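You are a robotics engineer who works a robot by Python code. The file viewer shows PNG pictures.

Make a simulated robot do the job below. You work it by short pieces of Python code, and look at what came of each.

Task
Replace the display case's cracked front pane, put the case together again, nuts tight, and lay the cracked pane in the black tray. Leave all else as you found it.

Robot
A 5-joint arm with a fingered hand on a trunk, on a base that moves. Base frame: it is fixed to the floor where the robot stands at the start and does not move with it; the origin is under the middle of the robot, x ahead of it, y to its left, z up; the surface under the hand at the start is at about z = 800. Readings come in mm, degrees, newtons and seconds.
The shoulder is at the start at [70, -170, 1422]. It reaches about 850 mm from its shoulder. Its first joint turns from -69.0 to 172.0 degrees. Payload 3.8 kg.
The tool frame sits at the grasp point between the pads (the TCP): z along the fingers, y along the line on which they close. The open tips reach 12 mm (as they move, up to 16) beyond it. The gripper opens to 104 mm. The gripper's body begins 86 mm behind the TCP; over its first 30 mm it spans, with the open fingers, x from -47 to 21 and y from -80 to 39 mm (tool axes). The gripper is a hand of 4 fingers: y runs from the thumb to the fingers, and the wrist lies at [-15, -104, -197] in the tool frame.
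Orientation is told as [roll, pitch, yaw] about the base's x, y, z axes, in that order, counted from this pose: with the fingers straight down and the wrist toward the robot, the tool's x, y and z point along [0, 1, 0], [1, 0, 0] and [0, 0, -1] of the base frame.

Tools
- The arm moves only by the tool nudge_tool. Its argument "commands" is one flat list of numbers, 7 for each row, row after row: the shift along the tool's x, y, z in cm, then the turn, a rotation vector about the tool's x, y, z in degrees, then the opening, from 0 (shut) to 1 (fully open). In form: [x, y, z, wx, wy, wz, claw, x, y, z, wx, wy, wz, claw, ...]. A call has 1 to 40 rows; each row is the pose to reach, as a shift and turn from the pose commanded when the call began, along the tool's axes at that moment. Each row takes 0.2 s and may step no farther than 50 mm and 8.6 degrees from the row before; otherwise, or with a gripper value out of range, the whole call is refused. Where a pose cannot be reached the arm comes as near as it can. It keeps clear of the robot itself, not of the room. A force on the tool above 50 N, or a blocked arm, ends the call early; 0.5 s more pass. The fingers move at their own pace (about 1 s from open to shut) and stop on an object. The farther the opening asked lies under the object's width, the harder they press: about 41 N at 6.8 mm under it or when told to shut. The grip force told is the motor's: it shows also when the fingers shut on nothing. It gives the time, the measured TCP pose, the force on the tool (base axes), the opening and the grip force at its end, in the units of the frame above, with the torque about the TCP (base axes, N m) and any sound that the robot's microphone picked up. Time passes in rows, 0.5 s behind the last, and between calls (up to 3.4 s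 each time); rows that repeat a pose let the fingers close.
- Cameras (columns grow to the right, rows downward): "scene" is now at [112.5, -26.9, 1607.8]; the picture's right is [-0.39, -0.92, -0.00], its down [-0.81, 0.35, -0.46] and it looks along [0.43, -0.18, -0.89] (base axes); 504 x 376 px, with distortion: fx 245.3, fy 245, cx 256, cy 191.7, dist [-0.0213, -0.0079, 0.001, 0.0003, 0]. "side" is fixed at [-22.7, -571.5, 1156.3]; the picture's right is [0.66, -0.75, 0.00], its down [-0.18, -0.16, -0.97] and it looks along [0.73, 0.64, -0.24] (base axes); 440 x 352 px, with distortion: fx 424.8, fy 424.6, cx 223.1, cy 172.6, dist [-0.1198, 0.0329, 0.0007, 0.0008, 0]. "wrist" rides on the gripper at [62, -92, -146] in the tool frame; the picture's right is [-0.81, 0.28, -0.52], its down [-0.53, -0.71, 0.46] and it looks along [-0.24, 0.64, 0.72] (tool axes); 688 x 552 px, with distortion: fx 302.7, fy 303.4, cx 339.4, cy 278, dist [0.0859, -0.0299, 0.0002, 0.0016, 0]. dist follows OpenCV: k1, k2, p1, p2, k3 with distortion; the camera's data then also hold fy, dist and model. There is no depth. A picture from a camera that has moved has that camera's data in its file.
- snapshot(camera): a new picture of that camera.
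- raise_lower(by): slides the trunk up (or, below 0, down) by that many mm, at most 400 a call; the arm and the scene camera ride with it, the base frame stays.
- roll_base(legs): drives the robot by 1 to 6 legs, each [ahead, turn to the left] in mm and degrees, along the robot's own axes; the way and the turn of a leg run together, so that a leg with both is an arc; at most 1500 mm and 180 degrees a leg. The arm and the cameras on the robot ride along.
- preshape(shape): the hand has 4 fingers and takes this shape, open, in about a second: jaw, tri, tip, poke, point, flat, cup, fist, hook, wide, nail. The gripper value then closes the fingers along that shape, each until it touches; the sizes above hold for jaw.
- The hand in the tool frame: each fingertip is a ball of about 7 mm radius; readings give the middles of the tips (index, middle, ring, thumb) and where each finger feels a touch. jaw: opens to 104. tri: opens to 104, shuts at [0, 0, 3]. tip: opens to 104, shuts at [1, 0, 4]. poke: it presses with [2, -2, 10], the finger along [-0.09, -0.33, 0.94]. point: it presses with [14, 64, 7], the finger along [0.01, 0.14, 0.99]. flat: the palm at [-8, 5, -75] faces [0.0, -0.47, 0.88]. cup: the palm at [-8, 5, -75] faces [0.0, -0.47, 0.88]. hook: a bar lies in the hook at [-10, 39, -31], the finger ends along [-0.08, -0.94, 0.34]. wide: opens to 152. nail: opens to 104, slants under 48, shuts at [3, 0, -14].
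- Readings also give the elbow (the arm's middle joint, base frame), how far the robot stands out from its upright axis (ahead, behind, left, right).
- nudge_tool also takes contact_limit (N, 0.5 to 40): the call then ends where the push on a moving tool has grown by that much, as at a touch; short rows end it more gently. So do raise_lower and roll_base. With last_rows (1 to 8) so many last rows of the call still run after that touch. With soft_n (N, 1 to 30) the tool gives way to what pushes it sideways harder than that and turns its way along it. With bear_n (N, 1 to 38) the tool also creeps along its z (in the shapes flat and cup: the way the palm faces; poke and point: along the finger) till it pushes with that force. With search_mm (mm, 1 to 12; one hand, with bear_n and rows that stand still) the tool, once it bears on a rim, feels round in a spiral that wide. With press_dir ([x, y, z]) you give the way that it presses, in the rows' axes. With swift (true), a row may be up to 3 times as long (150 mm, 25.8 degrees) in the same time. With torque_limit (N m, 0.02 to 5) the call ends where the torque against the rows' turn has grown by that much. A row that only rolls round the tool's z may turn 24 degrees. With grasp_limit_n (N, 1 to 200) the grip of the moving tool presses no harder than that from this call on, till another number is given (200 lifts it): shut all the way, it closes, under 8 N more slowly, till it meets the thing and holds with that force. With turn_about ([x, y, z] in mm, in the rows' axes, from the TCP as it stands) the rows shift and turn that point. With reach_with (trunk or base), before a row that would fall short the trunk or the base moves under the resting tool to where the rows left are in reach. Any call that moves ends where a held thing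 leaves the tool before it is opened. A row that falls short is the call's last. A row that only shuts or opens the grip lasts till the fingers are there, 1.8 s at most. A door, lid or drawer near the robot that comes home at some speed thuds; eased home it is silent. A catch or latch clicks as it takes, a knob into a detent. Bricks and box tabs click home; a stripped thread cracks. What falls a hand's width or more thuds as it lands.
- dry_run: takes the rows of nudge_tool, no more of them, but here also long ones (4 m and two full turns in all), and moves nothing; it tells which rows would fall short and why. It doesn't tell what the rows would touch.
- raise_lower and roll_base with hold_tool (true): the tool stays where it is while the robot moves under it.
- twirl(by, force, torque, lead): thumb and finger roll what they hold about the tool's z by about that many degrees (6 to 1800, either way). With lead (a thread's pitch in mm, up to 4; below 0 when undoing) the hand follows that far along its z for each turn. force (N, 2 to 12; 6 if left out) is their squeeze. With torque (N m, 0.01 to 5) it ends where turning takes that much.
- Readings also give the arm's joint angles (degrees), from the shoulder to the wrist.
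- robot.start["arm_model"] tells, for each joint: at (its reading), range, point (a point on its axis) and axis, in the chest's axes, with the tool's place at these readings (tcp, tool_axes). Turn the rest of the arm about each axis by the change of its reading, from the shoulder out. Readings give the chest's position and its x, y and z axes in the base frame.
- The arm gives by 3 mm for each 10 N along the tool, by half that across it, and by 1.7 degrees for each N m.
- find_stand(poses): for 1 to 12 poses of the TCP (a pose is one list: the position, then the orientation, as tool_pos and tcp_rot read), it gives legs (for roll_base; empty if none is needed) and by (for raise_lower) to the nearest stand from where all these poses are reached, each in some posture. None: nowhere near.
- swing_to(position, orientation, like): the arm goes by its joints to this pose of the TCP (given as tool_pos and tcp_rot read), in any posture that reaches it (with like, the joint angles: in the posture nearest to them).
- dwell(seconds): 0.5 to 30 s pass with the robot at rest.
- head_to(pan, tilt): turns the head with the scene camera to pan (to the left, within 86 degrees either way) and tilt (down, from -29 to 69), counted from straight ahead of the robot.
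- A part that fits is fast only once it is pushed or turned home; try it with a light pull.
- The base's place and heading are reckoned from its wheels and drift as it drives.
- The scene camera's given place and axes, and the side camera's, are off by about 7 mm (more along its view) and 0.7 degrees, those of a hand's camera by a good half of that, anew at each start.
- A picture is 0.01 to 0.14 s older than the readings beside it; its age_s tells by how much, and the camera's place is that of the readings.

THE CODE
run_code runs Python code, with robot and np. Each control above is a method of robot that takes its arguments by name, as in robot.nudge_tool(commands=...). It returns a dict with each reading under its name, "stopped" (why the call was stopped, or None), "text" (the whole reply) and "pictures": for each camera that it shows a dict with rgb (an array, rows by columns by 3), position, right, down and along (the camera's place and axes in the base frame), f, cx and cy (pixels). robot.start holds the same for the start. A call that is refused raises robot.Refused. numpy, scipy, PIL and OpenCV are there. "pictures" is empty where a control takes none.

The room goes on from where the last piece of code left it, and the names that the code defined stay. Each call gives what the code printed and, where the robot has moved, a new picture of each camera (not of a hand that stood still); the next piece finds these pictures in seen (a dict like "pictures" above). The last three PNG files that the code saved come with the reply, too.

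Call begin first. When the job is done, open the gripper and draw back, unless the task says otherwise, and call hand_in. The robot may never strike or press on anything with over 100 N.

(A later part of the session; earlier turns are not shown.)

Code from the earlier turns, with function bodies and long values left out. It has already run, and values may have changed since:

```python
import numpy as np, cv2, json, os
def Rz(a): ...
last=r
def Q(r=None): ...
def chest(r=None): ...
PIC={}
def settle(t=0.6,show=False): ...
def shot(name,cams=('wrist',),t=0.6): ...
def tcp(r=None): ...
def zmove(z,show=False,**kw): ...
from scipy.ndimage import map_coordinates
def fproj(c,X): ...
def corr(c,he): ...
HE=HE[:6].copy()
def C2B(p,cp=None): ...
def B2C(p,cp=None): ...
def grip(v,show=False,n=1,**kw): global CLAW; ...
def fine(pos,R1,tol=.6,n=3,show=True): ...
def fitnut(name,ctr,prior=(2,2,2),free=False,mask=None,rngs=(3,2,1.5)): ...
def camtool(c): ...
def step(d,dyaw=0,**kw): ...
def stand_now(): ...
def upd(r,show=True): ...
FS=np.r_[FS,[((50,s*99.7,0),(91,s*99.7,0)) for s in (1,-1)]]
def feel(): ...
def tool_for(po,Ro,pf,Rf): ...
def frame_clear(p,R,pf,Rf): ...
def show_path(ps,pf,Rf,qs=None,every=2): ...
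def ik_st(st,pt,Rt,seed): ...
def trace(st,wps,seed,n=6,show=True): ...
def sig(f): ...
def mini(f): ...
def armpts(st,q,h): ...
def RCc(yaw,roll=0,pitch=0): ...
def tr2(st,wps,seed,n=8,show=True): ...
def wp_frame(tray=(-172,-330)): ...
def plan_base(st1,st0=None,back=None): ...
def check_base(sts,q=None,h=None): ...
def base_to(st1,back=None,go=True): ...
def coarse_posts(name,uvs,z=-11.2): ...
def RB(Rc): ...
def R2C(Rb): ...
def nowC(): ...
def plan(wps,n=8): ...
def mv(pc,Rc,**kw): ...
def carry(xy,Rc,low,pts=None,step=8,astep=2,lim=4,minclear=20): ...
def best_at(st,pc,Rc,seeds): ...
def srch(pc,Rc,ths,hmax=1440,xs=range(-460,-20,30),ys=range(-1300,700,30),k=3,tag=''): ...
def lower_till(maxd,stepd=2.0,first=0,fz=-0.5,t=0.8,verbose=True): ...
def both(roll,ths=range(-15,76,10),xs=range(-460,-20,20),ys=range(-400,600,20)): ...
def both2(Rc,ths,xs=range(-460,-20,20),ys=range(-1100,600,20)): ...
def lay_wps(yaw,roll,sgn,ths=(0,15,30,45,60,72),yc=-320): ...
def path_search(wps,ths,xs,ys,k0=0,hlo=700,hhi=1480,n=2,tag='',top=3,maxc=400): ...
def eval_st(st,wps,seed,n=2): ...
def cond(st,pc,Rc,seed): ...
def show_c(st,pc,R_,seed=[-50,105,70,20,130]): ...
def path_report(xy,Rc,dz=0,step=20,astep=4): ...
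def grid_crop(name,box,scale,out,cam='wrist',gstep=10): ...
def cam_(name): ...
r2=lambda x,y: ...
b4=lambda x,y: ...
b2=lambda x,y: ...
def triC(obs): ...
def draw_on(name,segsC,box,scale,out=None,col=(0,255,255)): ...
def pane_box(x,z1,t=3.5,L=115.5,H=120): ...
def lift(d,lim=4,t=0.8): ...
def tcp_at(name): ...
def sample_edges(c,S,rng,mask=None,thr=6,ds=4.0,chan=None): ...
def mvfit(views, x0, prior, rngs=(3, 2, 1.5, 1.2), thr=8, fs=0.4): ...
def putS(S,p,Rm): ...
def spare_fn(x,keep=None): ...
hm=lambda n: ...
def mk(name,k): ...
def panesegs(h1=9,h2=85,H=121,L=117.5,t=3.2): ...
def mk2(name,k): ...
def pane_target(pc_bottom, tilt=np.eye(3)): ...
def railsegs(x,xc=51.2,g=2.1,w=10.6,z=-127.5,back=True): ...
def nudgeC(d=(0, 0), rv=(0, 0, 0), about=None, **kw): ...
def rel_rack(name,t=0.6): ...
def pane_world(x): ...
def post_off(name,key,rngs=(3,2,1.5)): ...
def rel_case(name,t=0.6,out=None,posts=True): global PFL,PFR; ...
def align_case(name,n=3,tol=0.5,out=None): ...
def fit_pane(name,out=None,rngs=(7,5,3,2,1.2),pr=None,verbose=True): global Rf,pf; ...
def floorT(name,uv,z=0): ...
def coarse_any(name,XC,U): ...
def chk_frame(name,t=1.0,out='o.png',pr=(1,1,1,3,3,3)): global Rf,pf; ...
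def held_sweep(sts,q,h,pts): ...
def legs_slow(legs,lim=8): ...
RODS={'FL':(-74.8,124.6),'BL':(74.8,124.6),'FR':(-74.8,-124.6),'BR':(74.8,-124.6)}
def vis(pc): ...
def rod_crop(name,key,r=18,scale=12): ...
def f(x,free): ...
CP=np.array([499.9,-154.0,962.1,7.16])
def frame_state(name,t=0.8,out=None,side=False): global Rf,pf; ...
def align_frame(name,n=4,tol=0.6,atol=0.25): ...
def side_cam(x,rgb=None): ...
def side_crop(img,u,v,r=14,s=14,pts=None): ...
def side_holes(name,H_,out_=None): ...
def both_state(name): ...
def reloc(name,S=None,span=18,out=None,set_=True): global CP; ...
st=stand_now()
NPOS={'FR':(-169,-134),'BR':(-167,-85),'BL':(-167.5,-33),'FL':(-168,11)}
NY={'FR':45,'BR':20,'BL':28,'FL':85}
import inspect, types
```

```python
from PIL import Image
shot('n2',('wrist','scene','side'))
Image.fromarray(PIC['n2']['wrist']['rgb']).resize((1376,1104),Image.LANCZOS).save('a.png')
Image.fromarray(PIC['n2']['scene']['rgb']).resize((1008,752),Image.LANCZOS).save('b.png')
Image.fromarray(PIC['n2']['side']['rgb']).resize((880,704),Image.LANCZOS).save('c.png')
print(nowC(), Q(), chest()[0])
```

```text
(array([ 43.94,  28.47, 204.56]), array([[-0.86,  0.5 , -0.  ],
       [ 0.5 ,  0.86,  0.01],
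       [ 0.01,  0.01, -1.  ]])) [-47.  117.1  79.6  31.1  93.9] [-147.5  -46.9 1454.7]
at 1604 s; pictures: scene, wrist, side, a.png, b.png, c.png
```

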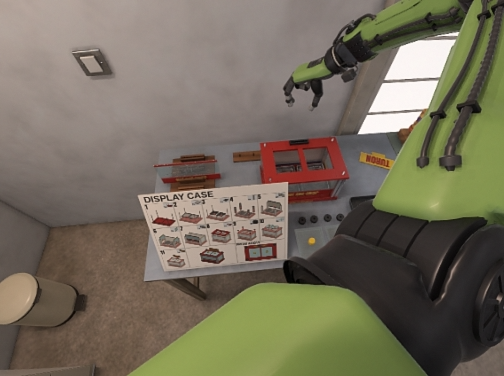

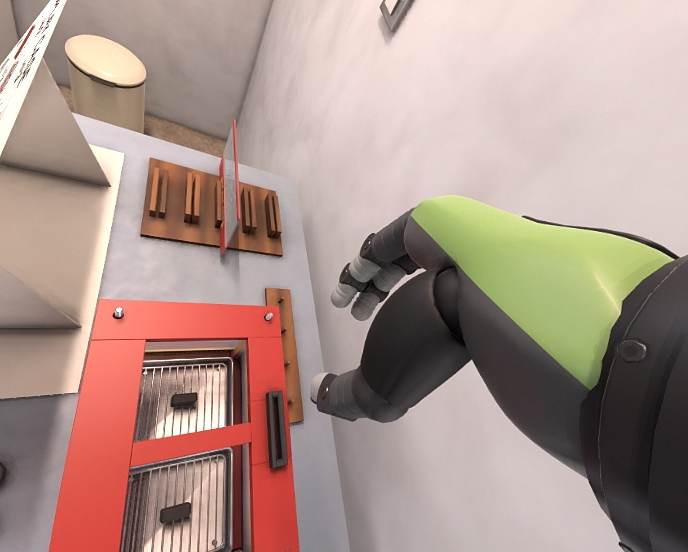

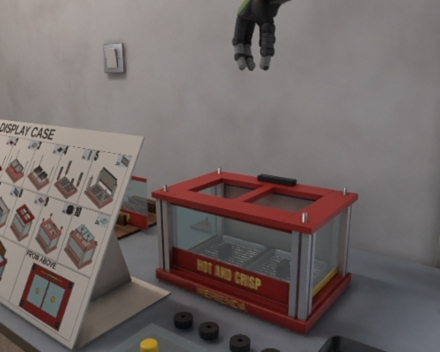

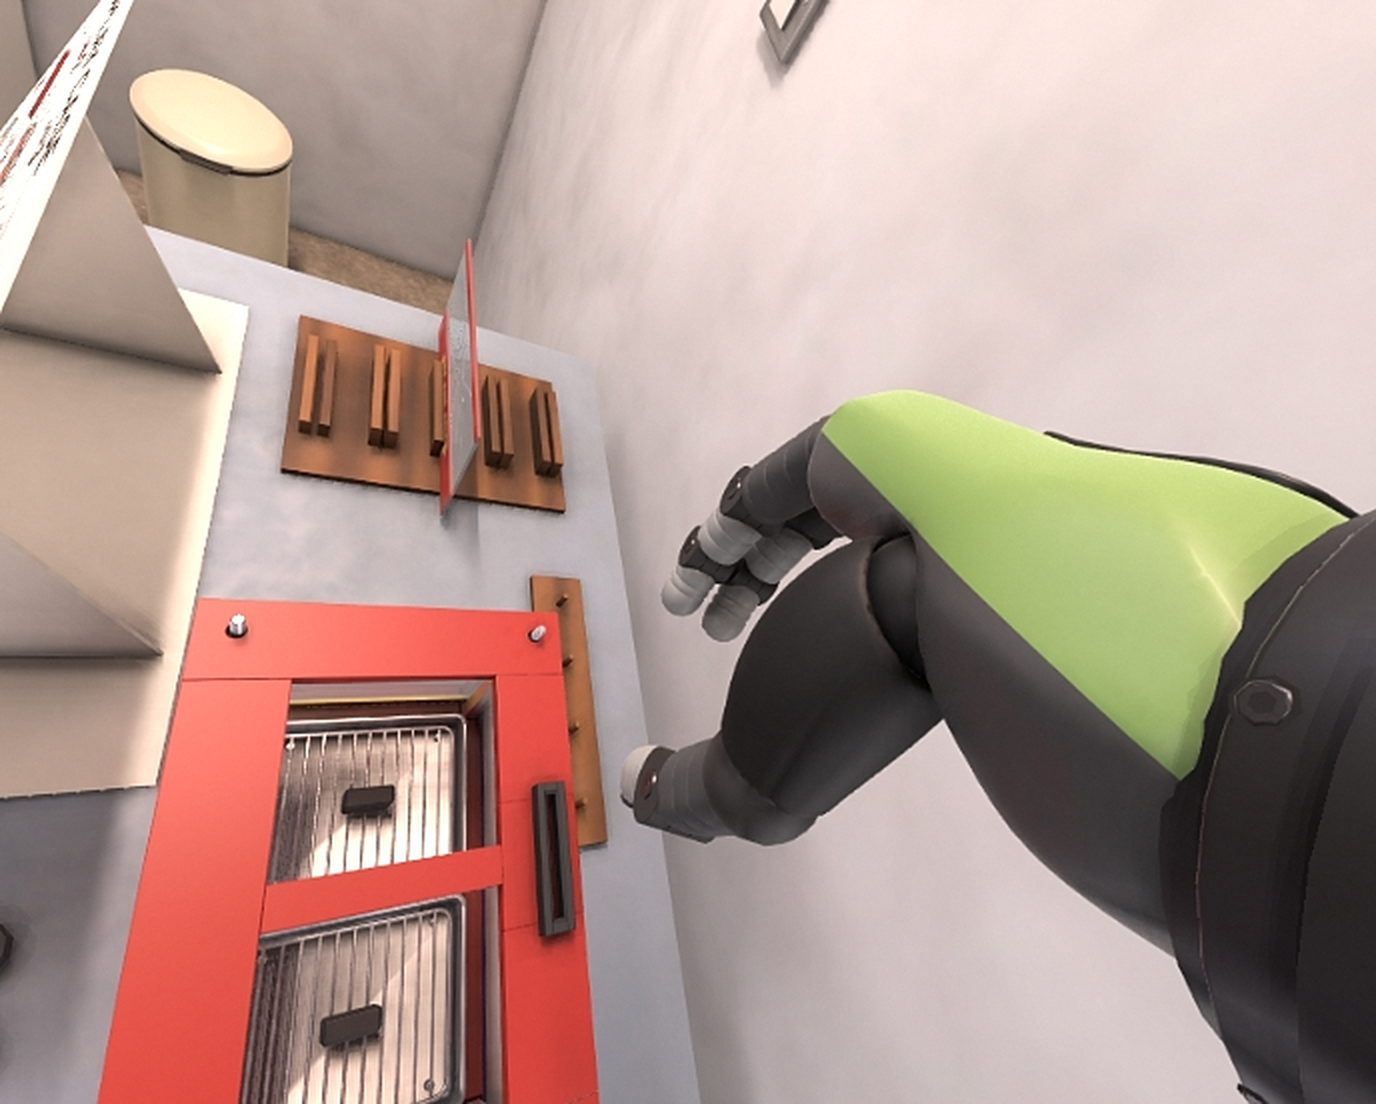

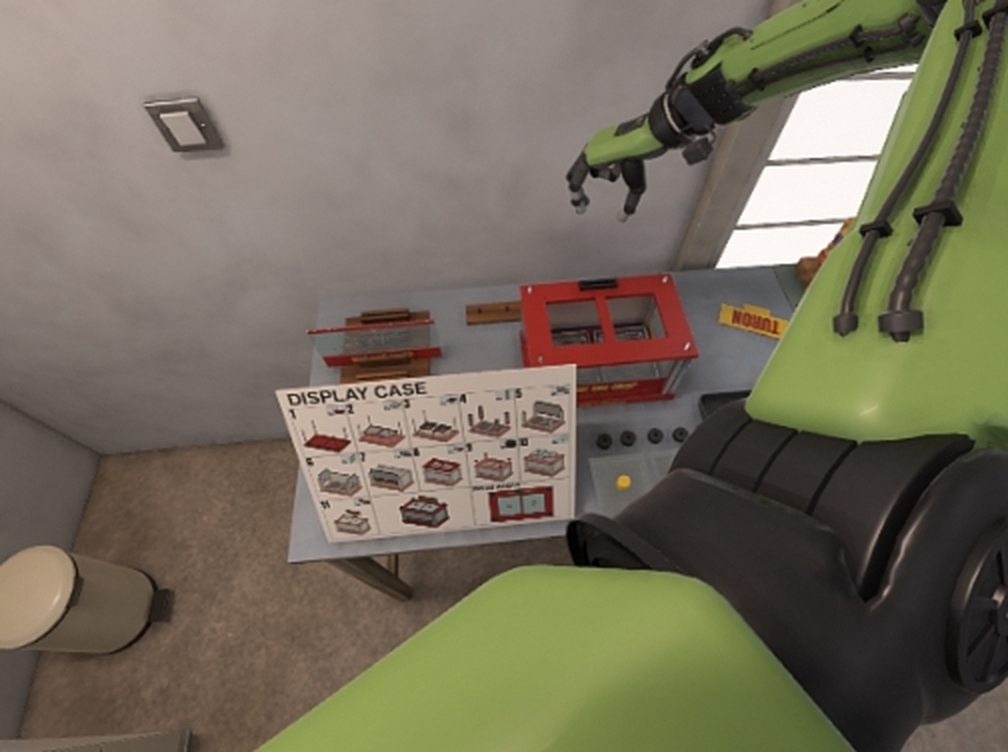

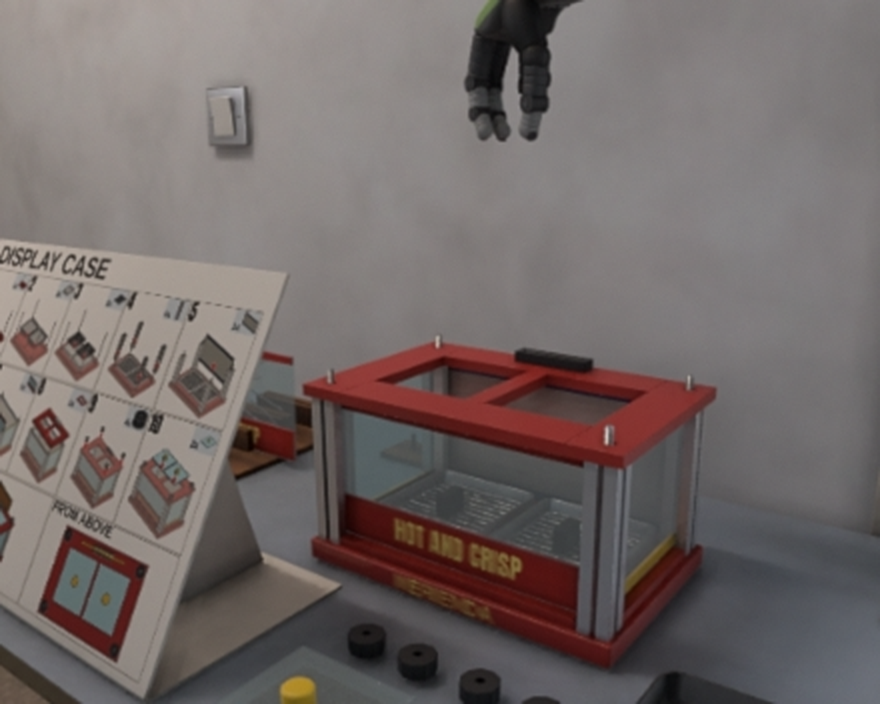

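```python
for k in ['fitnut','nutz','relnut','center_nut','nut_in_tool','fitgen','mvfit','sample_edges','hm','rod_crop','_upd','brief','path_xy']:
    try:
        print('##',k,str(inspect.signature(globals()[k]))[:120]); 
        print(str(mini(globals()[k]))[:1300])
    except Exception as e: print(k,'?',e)
```

```text
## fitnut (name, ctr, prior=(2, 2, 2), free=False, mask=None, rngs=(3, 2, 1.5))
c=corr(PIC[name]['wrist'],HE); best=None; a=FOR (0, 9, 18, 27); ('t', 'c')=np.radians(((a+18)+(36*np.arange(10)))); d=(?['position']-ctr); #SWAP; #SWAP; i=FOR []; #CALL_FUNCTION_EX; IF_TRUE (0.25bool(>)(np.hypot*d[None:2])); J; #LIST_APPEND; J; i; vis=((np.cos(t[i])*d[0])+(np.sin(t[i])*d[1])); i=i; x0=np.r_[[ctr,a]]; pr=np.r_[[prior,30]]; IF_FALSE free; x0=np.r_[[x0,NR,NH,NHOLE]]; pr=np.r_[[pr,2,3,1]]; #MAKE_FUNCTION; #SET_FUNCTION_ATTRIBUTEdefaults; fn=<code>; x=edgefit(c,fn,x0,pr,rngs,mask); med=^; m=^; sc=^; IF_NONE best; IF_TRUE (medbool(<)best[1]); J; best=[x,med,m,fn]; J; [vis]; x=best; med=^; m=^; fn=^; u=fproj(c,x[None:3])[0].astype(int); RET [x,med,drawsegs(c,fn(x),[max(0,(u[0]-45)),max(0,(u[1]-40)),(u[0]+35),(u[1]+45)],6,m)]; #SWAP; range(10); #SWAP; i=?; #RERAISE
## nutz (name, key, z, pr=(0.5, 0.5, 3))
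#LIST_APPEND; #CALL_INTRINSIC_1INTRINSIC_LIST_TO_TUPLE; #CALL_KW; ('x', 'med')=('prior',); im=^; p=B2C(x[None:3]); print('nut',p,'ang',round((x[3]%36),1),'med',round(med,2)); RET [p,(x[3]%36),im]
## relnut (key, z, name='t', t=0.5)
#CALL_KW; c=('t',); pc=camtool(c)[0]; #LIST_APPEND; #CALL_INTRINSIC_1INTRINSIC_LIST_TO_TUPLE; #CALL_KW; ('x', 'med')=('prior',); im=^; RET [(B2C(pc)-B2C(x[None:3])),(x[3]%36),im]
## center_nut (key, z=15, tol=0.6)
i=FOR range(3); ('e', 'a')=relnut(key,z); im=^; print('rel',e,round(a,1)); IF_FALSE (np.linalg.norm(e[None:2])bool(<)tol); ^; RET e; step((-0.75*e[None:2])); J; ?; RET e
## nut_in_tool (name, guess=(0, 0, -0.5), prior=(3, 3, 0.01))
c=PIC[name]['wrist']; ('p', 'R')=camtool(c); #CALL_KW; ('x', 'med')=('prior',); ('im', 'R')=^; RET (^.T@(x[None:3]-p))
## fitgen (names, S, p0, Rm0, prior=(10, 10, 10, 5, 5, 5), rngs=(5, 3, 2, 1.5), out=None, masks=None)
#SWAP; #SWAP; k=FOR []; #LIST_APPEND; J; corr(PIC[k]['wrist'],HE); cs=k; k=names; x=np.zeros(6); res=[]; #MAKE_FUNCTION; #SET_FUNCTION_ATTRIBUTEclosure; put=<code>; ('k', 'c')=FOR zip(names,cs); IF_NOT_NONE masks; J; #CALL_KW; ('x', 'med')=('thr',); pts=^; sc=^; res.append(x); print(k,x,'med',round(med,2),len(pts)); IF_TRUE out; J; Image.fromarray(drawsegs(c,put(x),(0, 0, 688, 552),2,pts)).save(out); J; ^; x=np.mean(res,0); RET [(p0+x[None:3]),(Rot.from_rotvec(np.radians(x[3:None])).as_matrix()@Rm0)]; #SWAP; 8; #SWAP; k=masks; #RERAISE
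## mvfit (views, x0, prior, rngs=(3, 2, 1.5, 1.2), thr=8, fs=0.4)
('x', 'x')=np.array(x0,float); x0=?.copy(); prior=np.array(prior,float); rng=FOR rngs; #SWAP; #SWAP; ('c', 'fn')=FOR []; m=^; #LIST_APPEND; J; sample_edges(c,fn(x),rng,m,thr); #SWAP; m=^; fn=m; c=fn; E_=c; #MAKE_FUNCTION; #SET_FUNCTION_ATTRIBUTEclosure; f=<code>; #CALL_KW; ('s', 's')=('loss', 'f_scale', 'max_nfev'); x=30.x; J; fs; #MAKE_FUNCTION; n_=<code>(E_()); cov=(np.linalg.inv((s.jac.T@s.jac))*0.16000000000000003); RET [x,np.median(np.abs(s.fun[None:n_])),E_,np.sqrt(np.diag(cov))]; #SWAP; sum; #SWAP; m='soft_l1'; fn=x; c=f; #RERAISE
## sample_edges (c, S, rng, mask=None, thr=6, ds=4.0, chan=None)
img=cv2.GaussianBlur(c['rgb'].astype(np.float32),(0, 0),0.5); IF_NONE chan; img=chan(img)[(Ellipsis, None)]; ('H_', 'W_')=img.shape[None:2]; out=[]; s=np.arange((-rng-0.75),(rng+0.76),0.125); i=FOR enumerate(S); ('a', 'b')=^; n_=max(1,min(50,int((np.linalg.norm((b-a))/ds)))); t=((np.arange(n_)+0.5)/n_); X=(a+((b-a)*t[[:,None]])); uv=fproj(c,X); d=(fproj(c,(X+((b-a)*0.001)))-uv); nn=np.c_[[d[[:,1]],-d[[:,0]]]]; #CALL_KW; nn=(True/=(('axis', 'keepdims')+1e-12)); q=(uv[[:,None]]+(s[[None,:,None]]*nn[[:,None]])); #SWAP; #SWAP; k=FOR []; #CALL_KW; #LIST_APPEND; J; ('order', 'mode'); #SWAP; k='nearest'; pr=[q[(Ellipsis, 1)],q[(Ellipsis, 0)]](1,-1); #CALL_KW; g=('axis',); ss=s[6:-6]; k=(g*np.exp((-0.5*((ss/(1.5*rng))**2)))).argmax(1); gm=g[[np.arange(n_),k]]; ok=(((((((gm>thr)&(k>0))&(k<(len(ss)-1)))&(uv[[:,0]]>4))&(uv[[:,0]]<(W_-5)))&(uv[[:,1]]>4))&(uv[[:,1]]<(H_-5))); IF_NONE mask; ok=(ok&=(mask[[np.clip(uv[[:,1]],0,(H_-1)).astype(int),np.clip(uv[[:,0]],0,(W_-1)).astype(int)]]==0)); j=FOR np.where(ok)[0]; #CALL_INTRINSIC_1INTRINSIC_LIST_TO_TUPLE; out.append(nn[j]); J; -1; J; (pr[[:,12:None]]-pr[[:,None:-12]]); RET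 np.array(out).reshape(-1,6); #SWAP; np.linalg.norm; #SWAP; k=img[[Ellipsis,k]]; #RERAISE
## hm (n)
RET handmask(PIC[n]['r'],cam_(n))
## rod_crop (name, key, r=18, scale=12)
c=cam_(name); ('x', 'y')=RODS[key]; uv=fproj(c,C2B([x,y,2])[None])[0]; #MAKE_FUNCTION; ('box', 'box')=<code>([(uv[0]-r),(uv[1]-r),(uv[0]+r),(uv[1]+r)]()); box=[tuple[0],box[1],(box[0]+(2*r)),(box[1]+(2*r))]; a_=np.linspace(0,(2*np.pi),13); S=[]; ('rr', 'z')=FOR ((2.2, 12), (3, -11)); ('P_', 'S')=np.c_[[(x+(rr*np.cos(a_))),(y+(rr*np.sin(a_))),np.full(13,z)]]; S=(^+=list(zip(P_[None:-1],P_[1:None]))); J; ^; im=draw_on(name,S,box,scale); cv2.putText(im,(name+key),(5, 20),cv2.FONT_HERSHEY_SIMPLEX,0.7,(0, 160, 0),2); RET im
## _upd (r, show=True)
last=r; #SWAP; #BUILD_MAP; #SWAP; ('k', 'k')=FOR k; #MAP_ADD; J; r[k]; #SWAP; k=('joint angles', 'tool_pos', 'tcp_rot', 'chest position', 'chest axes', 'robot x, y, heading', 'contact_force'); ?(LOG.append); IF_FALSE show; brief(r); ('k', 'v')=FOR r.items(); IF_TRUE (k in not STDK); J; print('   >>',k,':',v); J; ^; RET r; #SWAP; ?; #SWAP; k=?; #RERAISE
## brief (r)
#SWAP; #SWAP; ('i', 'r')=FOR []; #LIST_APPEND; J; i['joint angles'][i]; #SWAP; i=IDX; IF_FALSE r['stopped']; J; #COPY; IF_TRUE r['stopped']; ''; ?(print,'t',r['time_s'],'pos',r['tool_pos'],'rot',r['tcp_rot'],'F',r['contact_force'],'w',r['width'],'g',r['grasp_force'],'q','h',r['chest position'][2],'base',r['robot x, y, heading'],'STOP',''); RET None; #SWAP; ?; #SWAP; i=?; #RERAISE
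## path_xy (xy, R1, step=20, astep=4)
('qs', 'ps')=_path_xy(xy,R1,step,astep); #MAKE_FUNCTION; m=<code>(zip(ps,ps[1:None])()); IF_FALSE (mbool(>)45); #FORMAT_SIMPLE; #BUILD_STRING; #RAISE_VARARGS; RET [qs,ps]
at 1604 s; pictures: none, as the robot has not moved
```

```python
print(stand_now())
for k in NPOS:
    z,ac=path_report(NPOS[k],RCc(60))
for k in RODS:
    print(k, show_c(stand_now(),np.r_[RODS[k],15],RCc(NY[k])))
print(mini(B2C), mini(C2B), mini(camtool), mini(corr), HE)
print(last.keys())
```

```text
[-138.99  -27.81   29.28]
path z 205.0 -7.0 205.0 -7.0 sheet [402. 234. 136. 181. 149.] mg 5 q [-61.  79.  80.  28.  53.]
path z 205.0 -4.0 205.0 -4.0 sheet [402. 212. 111. 166. 133.] mg 6 q [-60.  81.  89.  19.  55.]
path z 205.0 9.0 205.0 9.0 sheet [402. 183.  76. 142. 107.] mg 7 q [-59.  84.  99.   9.  58.]
path z 205.0 27.0 205.0 27.0 sheet [402. 160.  40. 118.  69.] mg 8 q [-58.  88. 107.   1.  62.]
FL h1296 g1.4 mg19 ac43 bc102
BL h1271 g0.8 mg10 ac108 bc102
FR h1435 g0.8 mg11 ac185 bc102
BR h1325 g1.2 mg11 ac193 bc102
IF_NOT_NONE cp; J; cp=cp; RET ((np.array(p,float)-cp[None:3])@Rz(cp[3])) IF_NOT_NONE cp; J; cp=cp; RET place(np.array(p,float),cp) R=(Rof(c).T@CR); ('u', '_')=np.linalg.svd(R); ('vt', 'u')=^; ('R', 'c')=(^@vt); RET [(?['position']-(R@CT)),R] R=Rof(c); d=dict(c); R2=(Rot.from_rotvec(np.radians(he[3:6])).as_matrix()@R); d['position']=(c['position']+(R.T@he[None:3])); d['right']=R2; d['down']=^; d['along']=^; IF_FALSE (len(he)bool(>)6); d['f']=(c['f']*(1+(he[6]/100))); d['fy']=(c['fy']*(1+(he[6]/100))); d['cx']=(c['cx']+he[7]); d['cy']=(c['cy']+he[8]); RET d [-0.42 -0.52  1.32 -0.1   0.35 -0.48]
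dict_keys(['stopped', 'text', 'time_s', 'tool_pos', 'tcp_rot', 'contact_force', 'mean force', 'moment', 'width', 'grasp_force', 'shape', 'fingertips', 'joint angles', 'elbow', 'trunk travel left (down, up)', 'robot x, y, heading', 'stands out', 'chest position', 'chest axes', 'head pan, tilt', 'pictures'])
at 1604 s; pictures: none, as the robot has not moved
```

```python
r=upd(robot.preshape(shape='tip'),False); CLAW=1.0
grip(0.45); settle(0.5)
print(last['width'],last['fingertips'])
z,ac=path_report(NPOS['FL'],RCc(60)); print(z.round())
mv(NPOS['FL'],RCc(60),contact_limit=5)
```

```text
46.1 [[0.2, 30.1, 3.7], [-8.5, -4.1, -47.0], [-24.8, -6.1, -55.5], [0.3, -31.0, 2.5]]
path z 205.0 26.0 205.0 26.0 sheet [401. 159.  40. 117.  69.] mg 8 q [-58.  87. 107.   1.  62.]
[205. 178. 154. 133. 115.  98.  83.  70.  58.  46.  36.  26.]
at [-169.7    9.6   25.1] q [-58.  87. 107.   1.  62.] h 1454 F [0.5, -1.2, -0.5]
at 1620 s; pictures: scene, wrist, side
```

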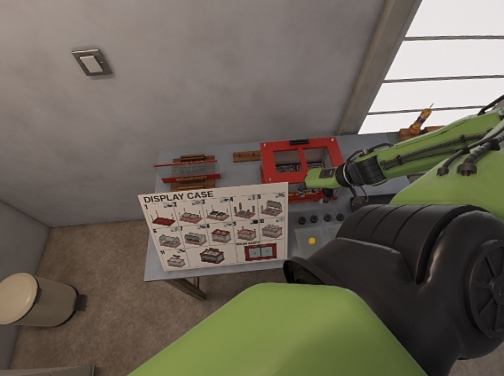

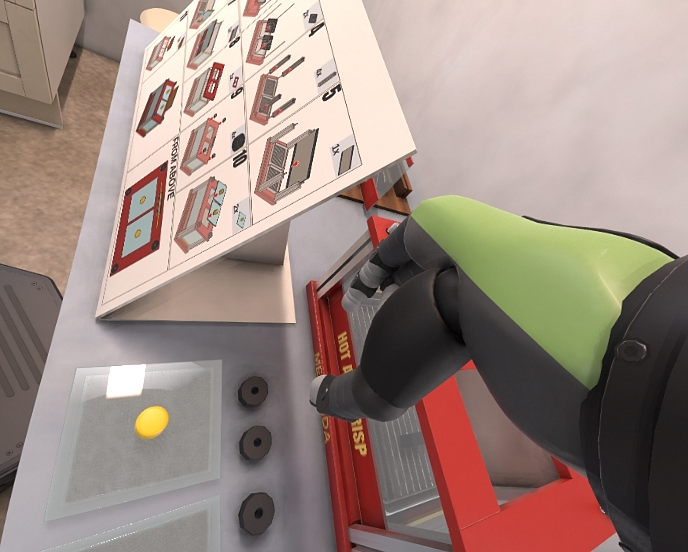

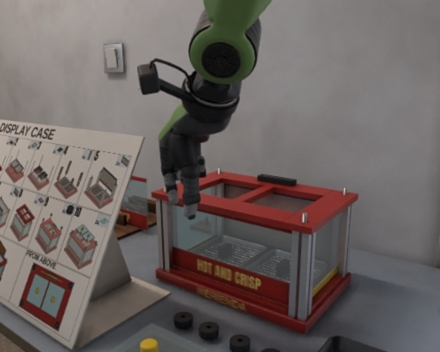

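```python
zmove(C2B([0,0,-112])[2],contact_limit=4); settle(.5)
fine(C2B([*NPOS['FL'],-112]),RB(RCc(60)))
shot('t1')
x,med,im=fitnut('t1',C2B([*NPOS['FL'],-149]),(3,3,0.5))
print(B2C(x[:3]),x[3]%36,med)
Image.fromarray(im).save('a.png')
print(PIC['parkFL']['r']['tool_pos'], PIC['parkFL']['r']['robot x, y, heading'],last['robot x, y, heading'])
```

```text
C [-166.95   11.15 -112.77] err [ 1.03  0.29 -0.77] rot err [ 0.33 -0.24  0.35]
[-169.05   11.05 -149.01] 29.108628479981324 0.4313937275524272
[337.0, -181.3, 813.7] [-135.4, -36.7, 35.9] [-148.1, -44.2, 36.9]
at 1634 s; pictures: scene, wrist, side, a.png
```

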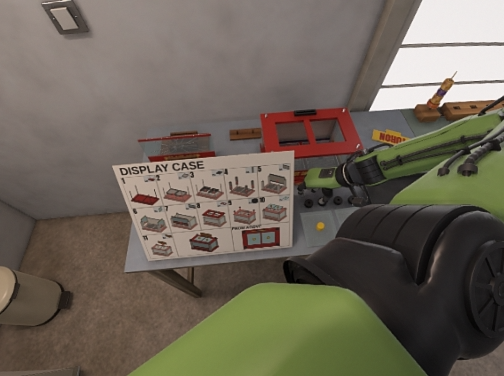

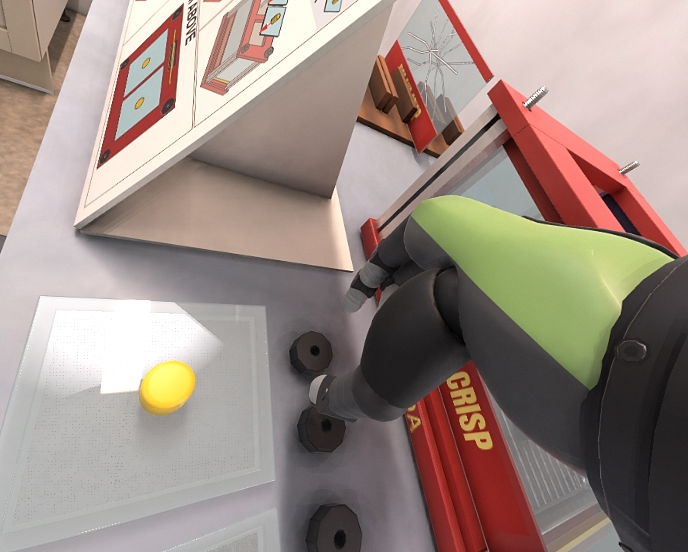

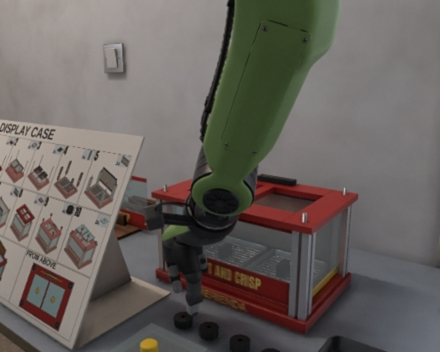

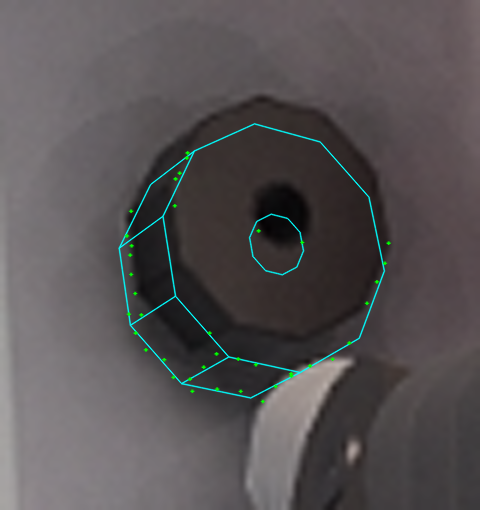

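```python
print(str(mini(fproj))[:600])
from scipy.optimize import least_squares
def hitz(c,uv,z,g):
    f=lambda p: fproj(c,np.array([[p[0],p[1],z]]))[0]-uv
    s=least_squares(f,g[:2]); return np.r_[s.x,z]
def findnut(name,gB,rad=9,prior=(1,1,0.3)):
    c=cam_(name); uv=fproj(c,np.array(gB)[None])[0]
    g=cv2.GaussianBlur(c['rgb'].astype(np.float32).sum(2),(0,0),2.0)
    yy,xx=np.mgrid[:g.shape[0],:g.shape[1]]
    g2=np.where((xx-uv[0])**2+(yy-uv[1])**2<rad**2,g,1e9)
    v,u=np.unravel_index(g2.argmin(),g.shape)
    p=hitz(c,np.array([u,v],float),gB[2],np.array(gB))
    x,med,im=fitnut(name,p,prior)
    return x,med,im
x,med,im=findnut('t1',C2B([*NPOS['FL'],-149]))
print(B2C(x[:3]),x[3]%36,med)
Image.fromarray(im).save('a.png')
```

```text
('Y', 'Y')=((np.atleast_2d(X)-c['position'])@Rof(c).T); ('x', 'Y')=(?[[:,0]]/Y[[:,2]]); ('y', 'c')=(?[[:,1]]/Y[[:,2]]); ('k1', 'k2')=?['dist']; ('p1', 'p2')=^; ('k3', 'x')=^; r2=((^*x)+(y*y)); s=((1+(k1*r2))+((k2*r2)*r2)); uv=np.c_[[((c['f']*(((x*s)+(((2*p1)*x)*y))+(p2*(r2+((2*x)*x)))))+c['cx']),((c['fy']*(((y*s)+(p1*(r2+((2*y)*y))))+(((2*p2)*x)*y)))+c['cy'])]]; uv[((Y[[:,2]]<10)|(r2>2.6))]=-1000.0; RET uv
[-167.76   14.58 -148.97] 27.940163651849392 0.18454491445883303
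at 1634 s; pictures: a.png
```

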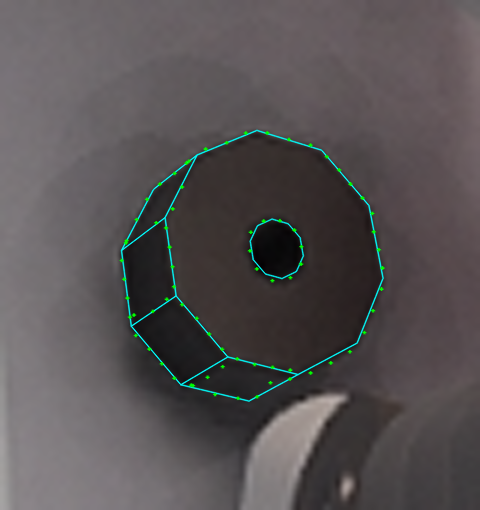

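```python
def tool_rel(name,pB):
    p,R=camtool(PIC[name]['wrist']); return R.T@(pB-p)
def over_nut(key,pB,yaw=60):
    grip(0.36); settle(.5)
    fine(np.r_[pB[:2],C2B([0,0,-125])[2]],RB(RCc(yaw)),tol=0.5)
    shot('t2'); x,med,im=findnut('t2',pB,rad=6)
    print('nut',B2C(x[:3]),x[3]%36,med,'tcp',B2C(tcp()[0]),B2C(camtool(PIC['t2']['wrist'])[0]))
    return x,im
x,im=over_nut('FL',x[:3]); Image.fromarray(im).save('a.png')
```

```text
C [-167.64   14.47 -125.66] err [ 0.13 -0.1  -0.66] rot err [ 0.24 -0.21  0.15]
nut [-168.03   13.81 -148.93] 27.94986525984607 0.1663384517378031 tcp [-167.65   14.43 -125.72] [-168.75   13.56 -125.81]
at 1641 s; pictures: scene, wrist, side, a.png
```

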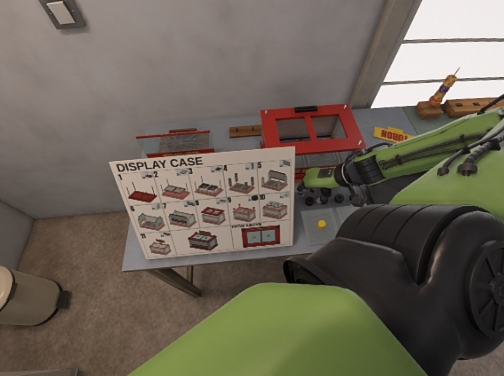

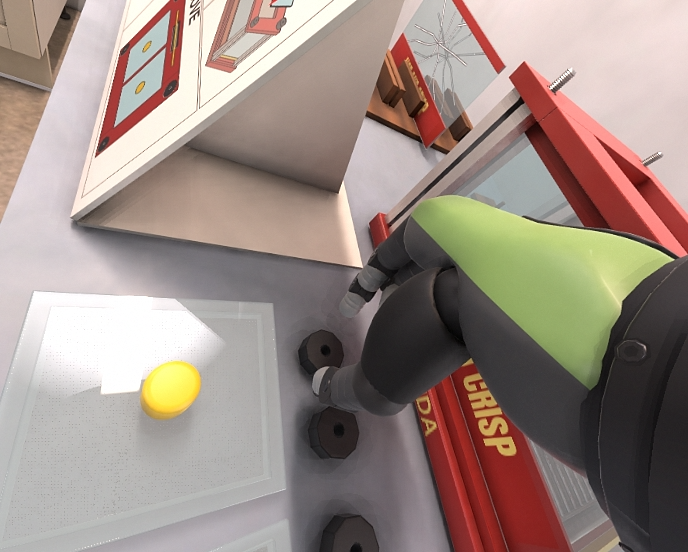

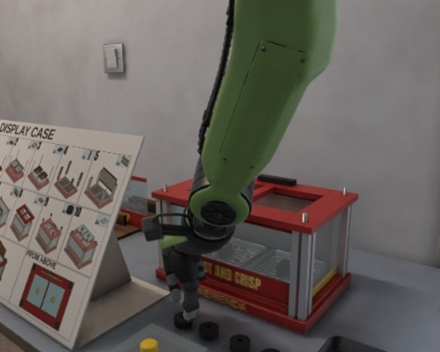

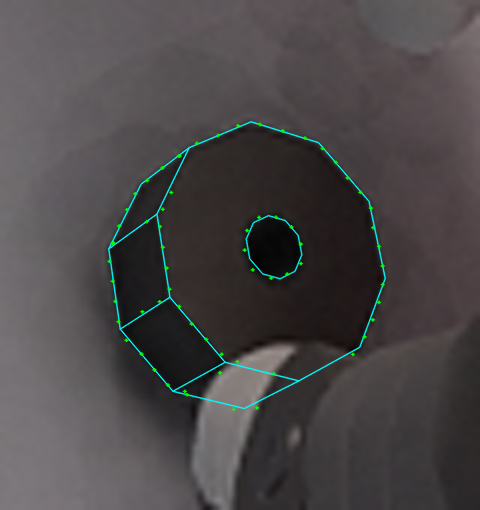

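```python
def pick_nut(pB):
    r=zmove(813.3,contact_limit=3); settle(.6)
    print('down',B2C(tcp()[0]),last['mean force'],r['stopped'])
    shot('t3'); x,med,im=findnut('t3',pB,rad=6); print('rel',tool_rel('t3',x[:3]),med)
    return x,im
x,im=pick_nut(x[:3]); Image.fromarray(im).save('a.png')
print(str(mini(step))[:600])
```

```text
down [-168.94   14.11 -148.09] [-0.22, -0.13, -0.42] None
rel [-0.55  0.72  0.22] 0.1867495848231366
('pm', 'Rm')=fkw(Q()); #BUILD_MAP; #DICT_MERGE; #CALL_FUNCTION_EX; RET kw
at 1644 s; pictures: scene, wrist, side, a.png
```

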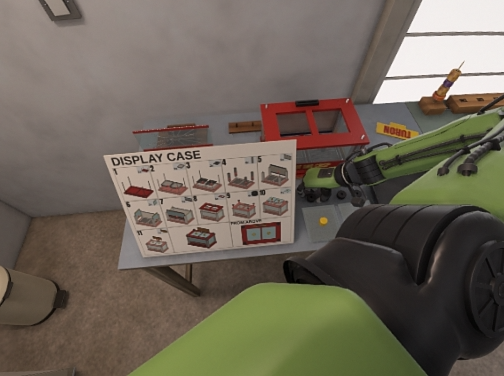

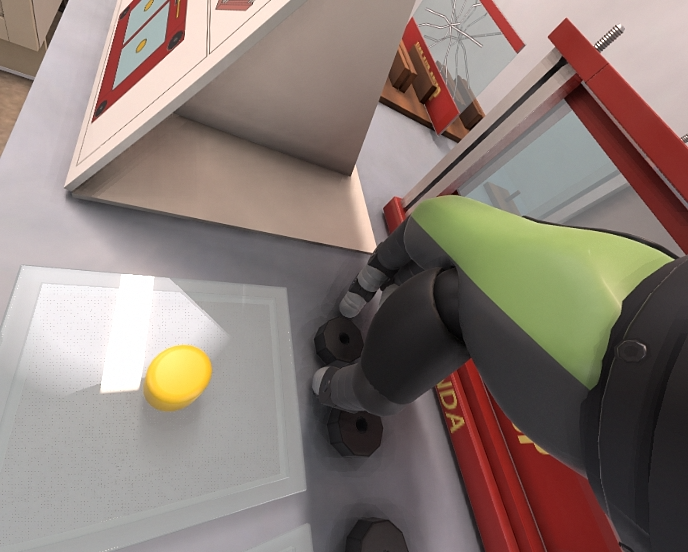

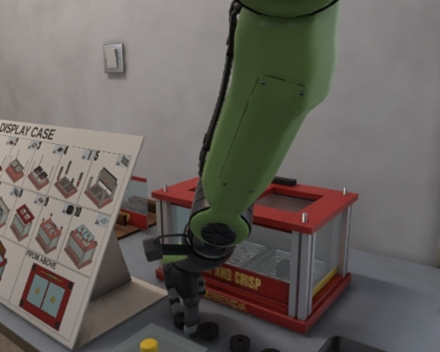

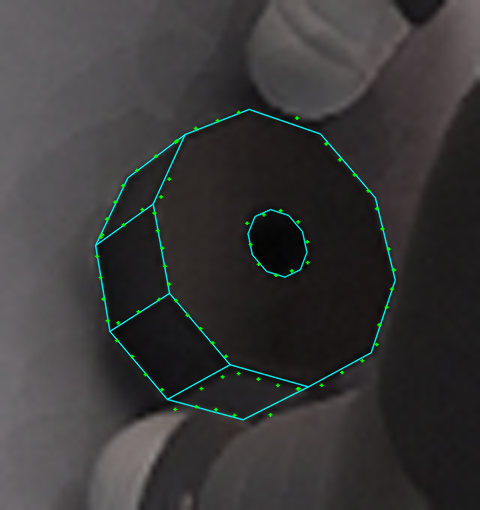

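```python
def close_nut(dz=-0.9):
    if abs(dz)>0.2: upd(robot.raise_lower(by=float(dz)),False); settle(.5)
    grip(0.0,n=2,grasp_limit_n=8); settle(.6)
    print('w',last['width'],'g',last['grasp_force'],last['fingertips'],last['mean force'])
    lift(8); lift(17)
def nut_hand(name,guess=(0,0,-0.5)):
    shot(name); p,R=camtool(PIC[name]['wrist'])
    x,med,im=findnut(name,p+R@np.array(guess),rad=6,prior=(2,2,1))
    rel=R.T@(x[:3]-p); print('nut in tool',rel.round(2),'med',round(med,2),'w',last['width'])
    return rel,im
close_nut()
NT,im=nut_hand('t4'); Image.fromarray(im).save('a.png')
```

```text
w 22.7 g 7.8 [[0.5, 19.0, 3.9], [-9.1, -2.9, -58.8], [-24.9, -3.2, -65.0], [-0.4, -17.7, 3.2]] [-0.23, 0.03, 0.13]
  z [-167.8   15.4 -141.5] F [-0.07, -0.01, -0.21] M [0.05, 0.0, 0.01] 
  z [-167.3   14.1 -124.5] F [-0.02, -0.14, 0.1] M [0.0, -0.01, 0.02] 
nut in tool [-0.64  3.25 -0.55] med 0.22 w 22.7
at 1653 s; pictures: scene, wrist, side, a.png
```

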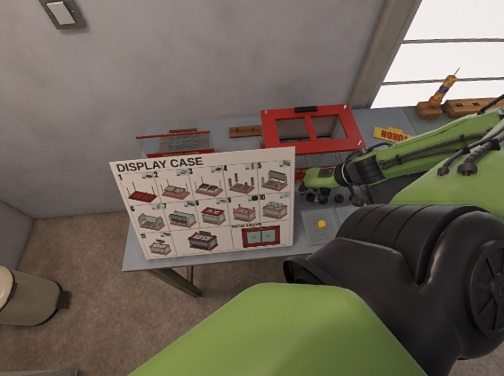

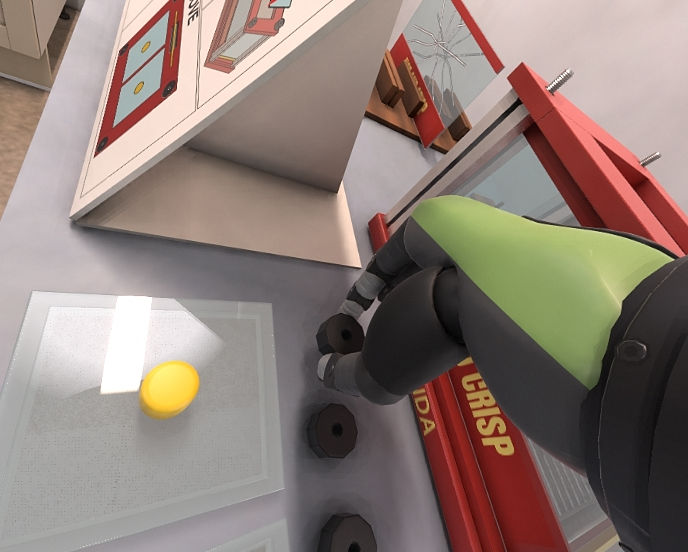

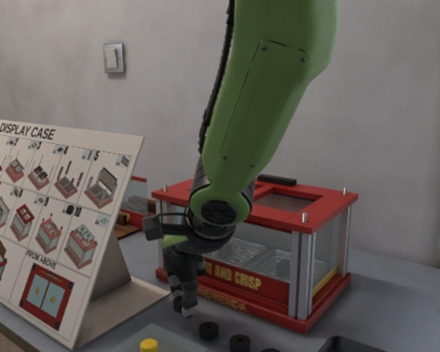

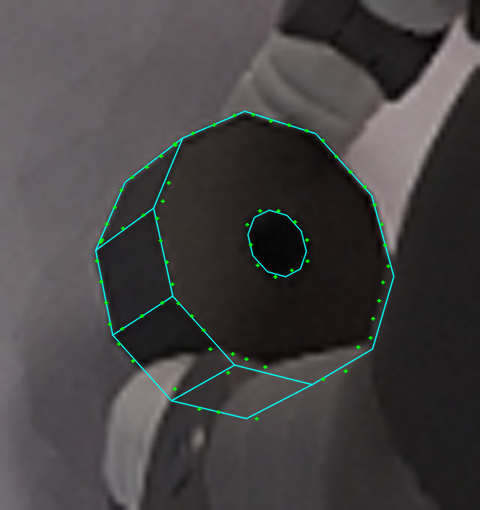

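```python
for n in ['offBR','offBL','offFL','seatBR','seatBL','seatFL','parkFL']:
    p,R=camtool(PIC[n]['wrist'])
    try:
        x,med,im=findnut(n,p+R@np.array([0,1,-0.5]),rad=8,prior=(2,2,1))
        print(n,(R.T@(x[:3]-p)).round(2),round(med,2),PIC[n]['r']['width'],p.round(1),PIC[n]['r']['fingertips'][0],PIC[n]['r']['fingertips'][3])
    except Exception as e: print(n,e)
```

```text
offBR [-1.13  0.23 -0.91] 0.2 24.4 [ 592.6 -292.1 1015.2] [-0.1, 17.5, 4.0] [-0.2, -20.3, 3.0]
offBL [-0.76  2.2  -0.51] 0.14 25.8 [ 568.5  -45.1 1015.3] [0.7, 19.1, 3.3] [-0.2, -18.7, 2.1]
offFL [-1.03  1.39  0.13] 0.23 23.4 [ 420.   -59.4 1016.1] [-0.1, 18.3, 4.3] [-0.5, -18.9, 3.5]
seatBR [-1.07  0.78 -0.47] 0.16 46.3 [ 592.  -293.   975.4] [0.0, 29.3, 4.4] [0.2, -30.7, 3.3]
seatBL [-0.57  1.15 -0.4 ] 0.2 46.3 [568.1 -45.  975.1] [0.1, 31.1, 4.6] [0.0, -31.3, 3.0]
seatFL [ 0.21  1.74 -0.24] 0.25 46.9 [419.4 -59.9 975.9] [-0.2, 30.9, 4.0] [-0.1, -31.3, 2.8]
parkFL [-1.39  0.92 -0.59] 0.27 39.0 [ 336.7 -181.3  813.1] [0.6, 25.2, 3.8] [1.0, -26.6, 1.6]
at 1653 s; pictures: none, as the robot has not moved
```

```python
lift(1464-chest()[0][2])
z,ac=path_report(RODS['FL'],RCc(85)); print(z.round()); print(ac.round())
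```

```text
z [-168.3   14.4   38.3] F [0.34, 0.33, -0.01] M [-0.01, 0.0, 0.0] 
path z 38.0 38.0 184.0 184.0 sheet [410. 161.  29. 118.  21.] mg 8 q [-47. 121. 103.  22.  77.]
[ 38.  52.  66.  81.  98. 115. 135. 157. 184.]
[[410. 164.  40. 122.  64.]
 [410. 161.  31. 118.  52.]
 [410. 161.  29. 118.  41.]
 [411. 165.  35. 123.  30.]
 [413. 172.  48. 132.  21.]
 [417. 184.  66. 144.  25.]
 [421. 200.  89. 160.  42.]
 [426. 221. 115. 179.  66.]
 [432. 247. 145. 204.  94.]]
at 1664 s; pictures: scene, wrist, side
```

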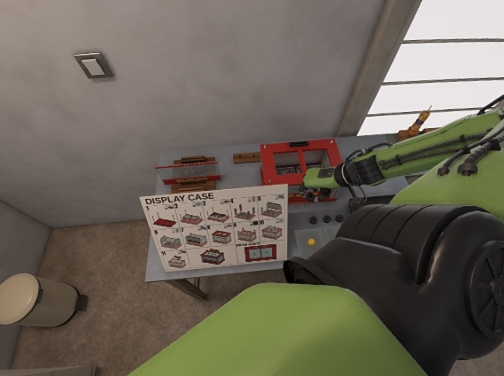

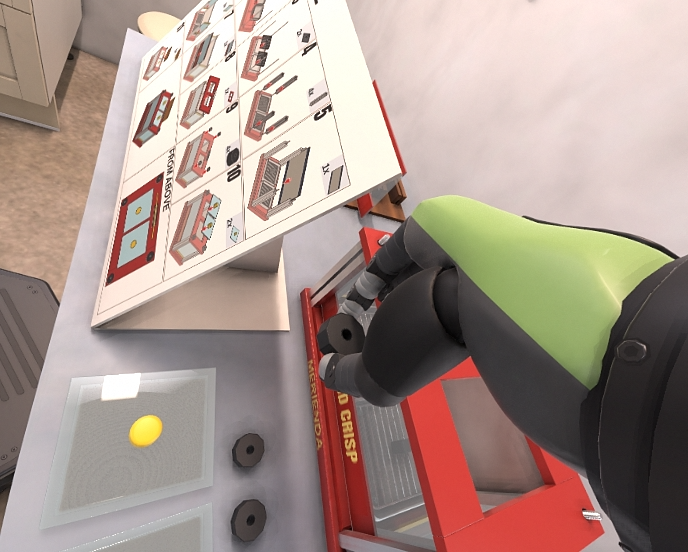

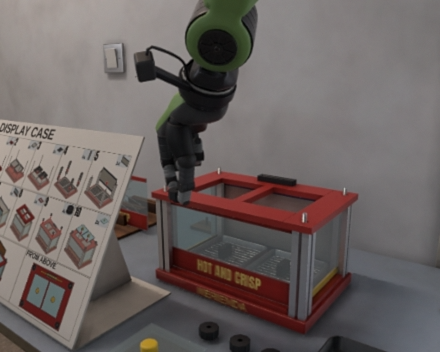

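```python
z,ac=path_report((-70,20),RCc(70))
assert ac.min()>35
mv((-70,20),RCc(70),contact_limit=4)
z,ac=path_report(RODS['FL'],RCc(85))
assert ac.min()>35
mv(RODS['FL'],RCc(85),contact_limit=4)
zmove(C2B([0,0,60])[2],contact_limit=3); settle(.5)
fine(C2B([*RODS['FL'],60]),RB(RCc(85)))
shot('t5',('wrist','side'))
Image.fromarray(rod_crop('t5','FL',r=40,scale=10)).save('a.png')
```

```text
path z 38.0 38.0 104.0 104.0 sheet [410. 164.  40. 122.  64.] mg 8 q [-54. 105.  94.  20.  71.]
at [-69.1  18.6 102.1] q [-54. 105.  94.  20.  72.] h 1464 F [-0.4, 0.5, -0.2]
path z 103.0 103.0 182.0 182.0 sheet [412. 211.  99. 162.  70.] mg 12 q [-47. 121. 104.  22.  77.]
at [-75.8 127.2 183.6] q [-47. 122. 104.  22.  78.] h 1464 F [0.1, -0.1, 0.5]
C [-74.91 124.4   59.13] err [-0.09 -0.21 -0.87] rot err [ 0.21 -0.19 -0.15]
at 1690 s; pictures: scene, wrist, side, a.png
```

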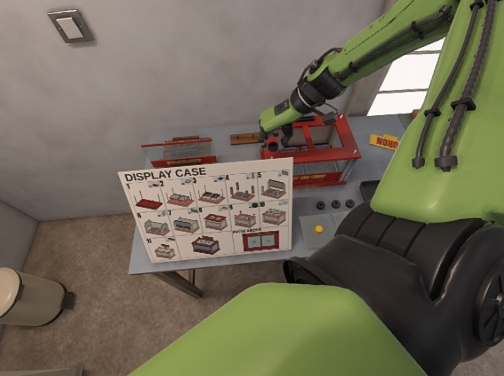

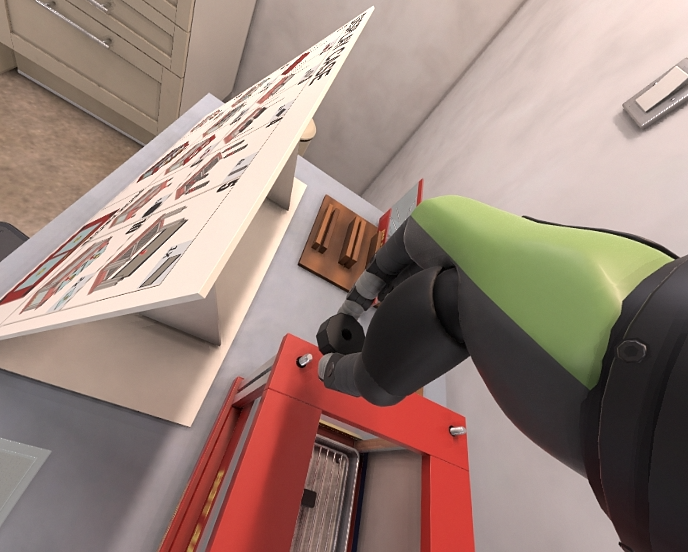

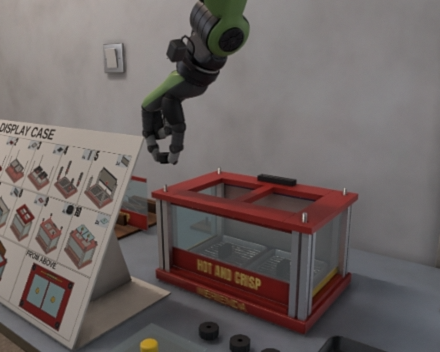

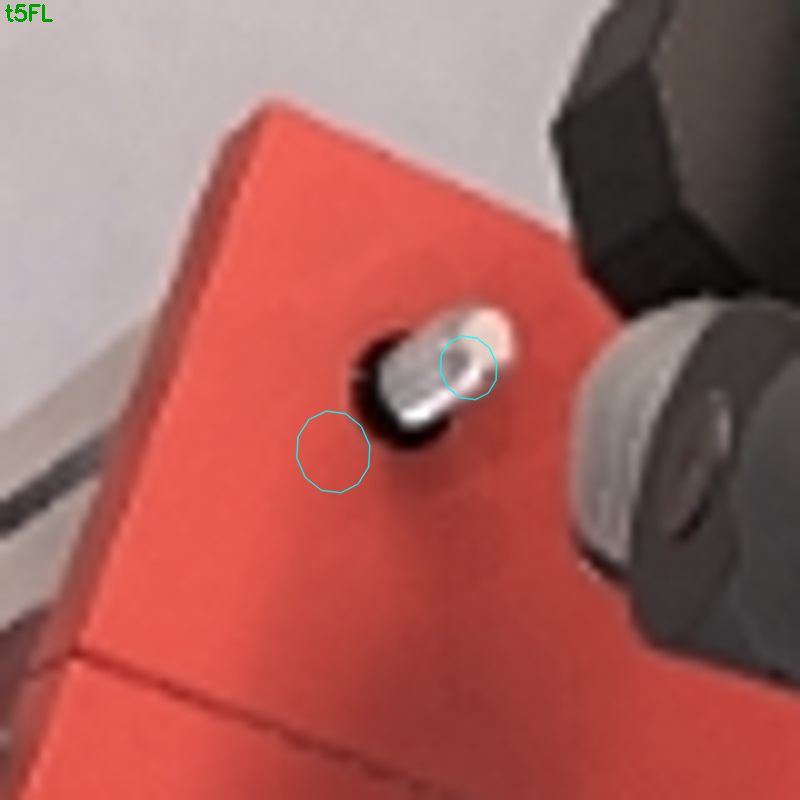

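```python
x=reloc('t5',span=4,out='b.png')
Image.fromarray(rod_crop('t5','FL',r=25,scale=14)).save('a.png')
```

```text
t5 case [ 496.49 -159.09  961.09    7.34] med 0.2 126 shift [-0.5  2.2 -1.  -0.2]
at 1690 s; pictures: b.png, a.png
```

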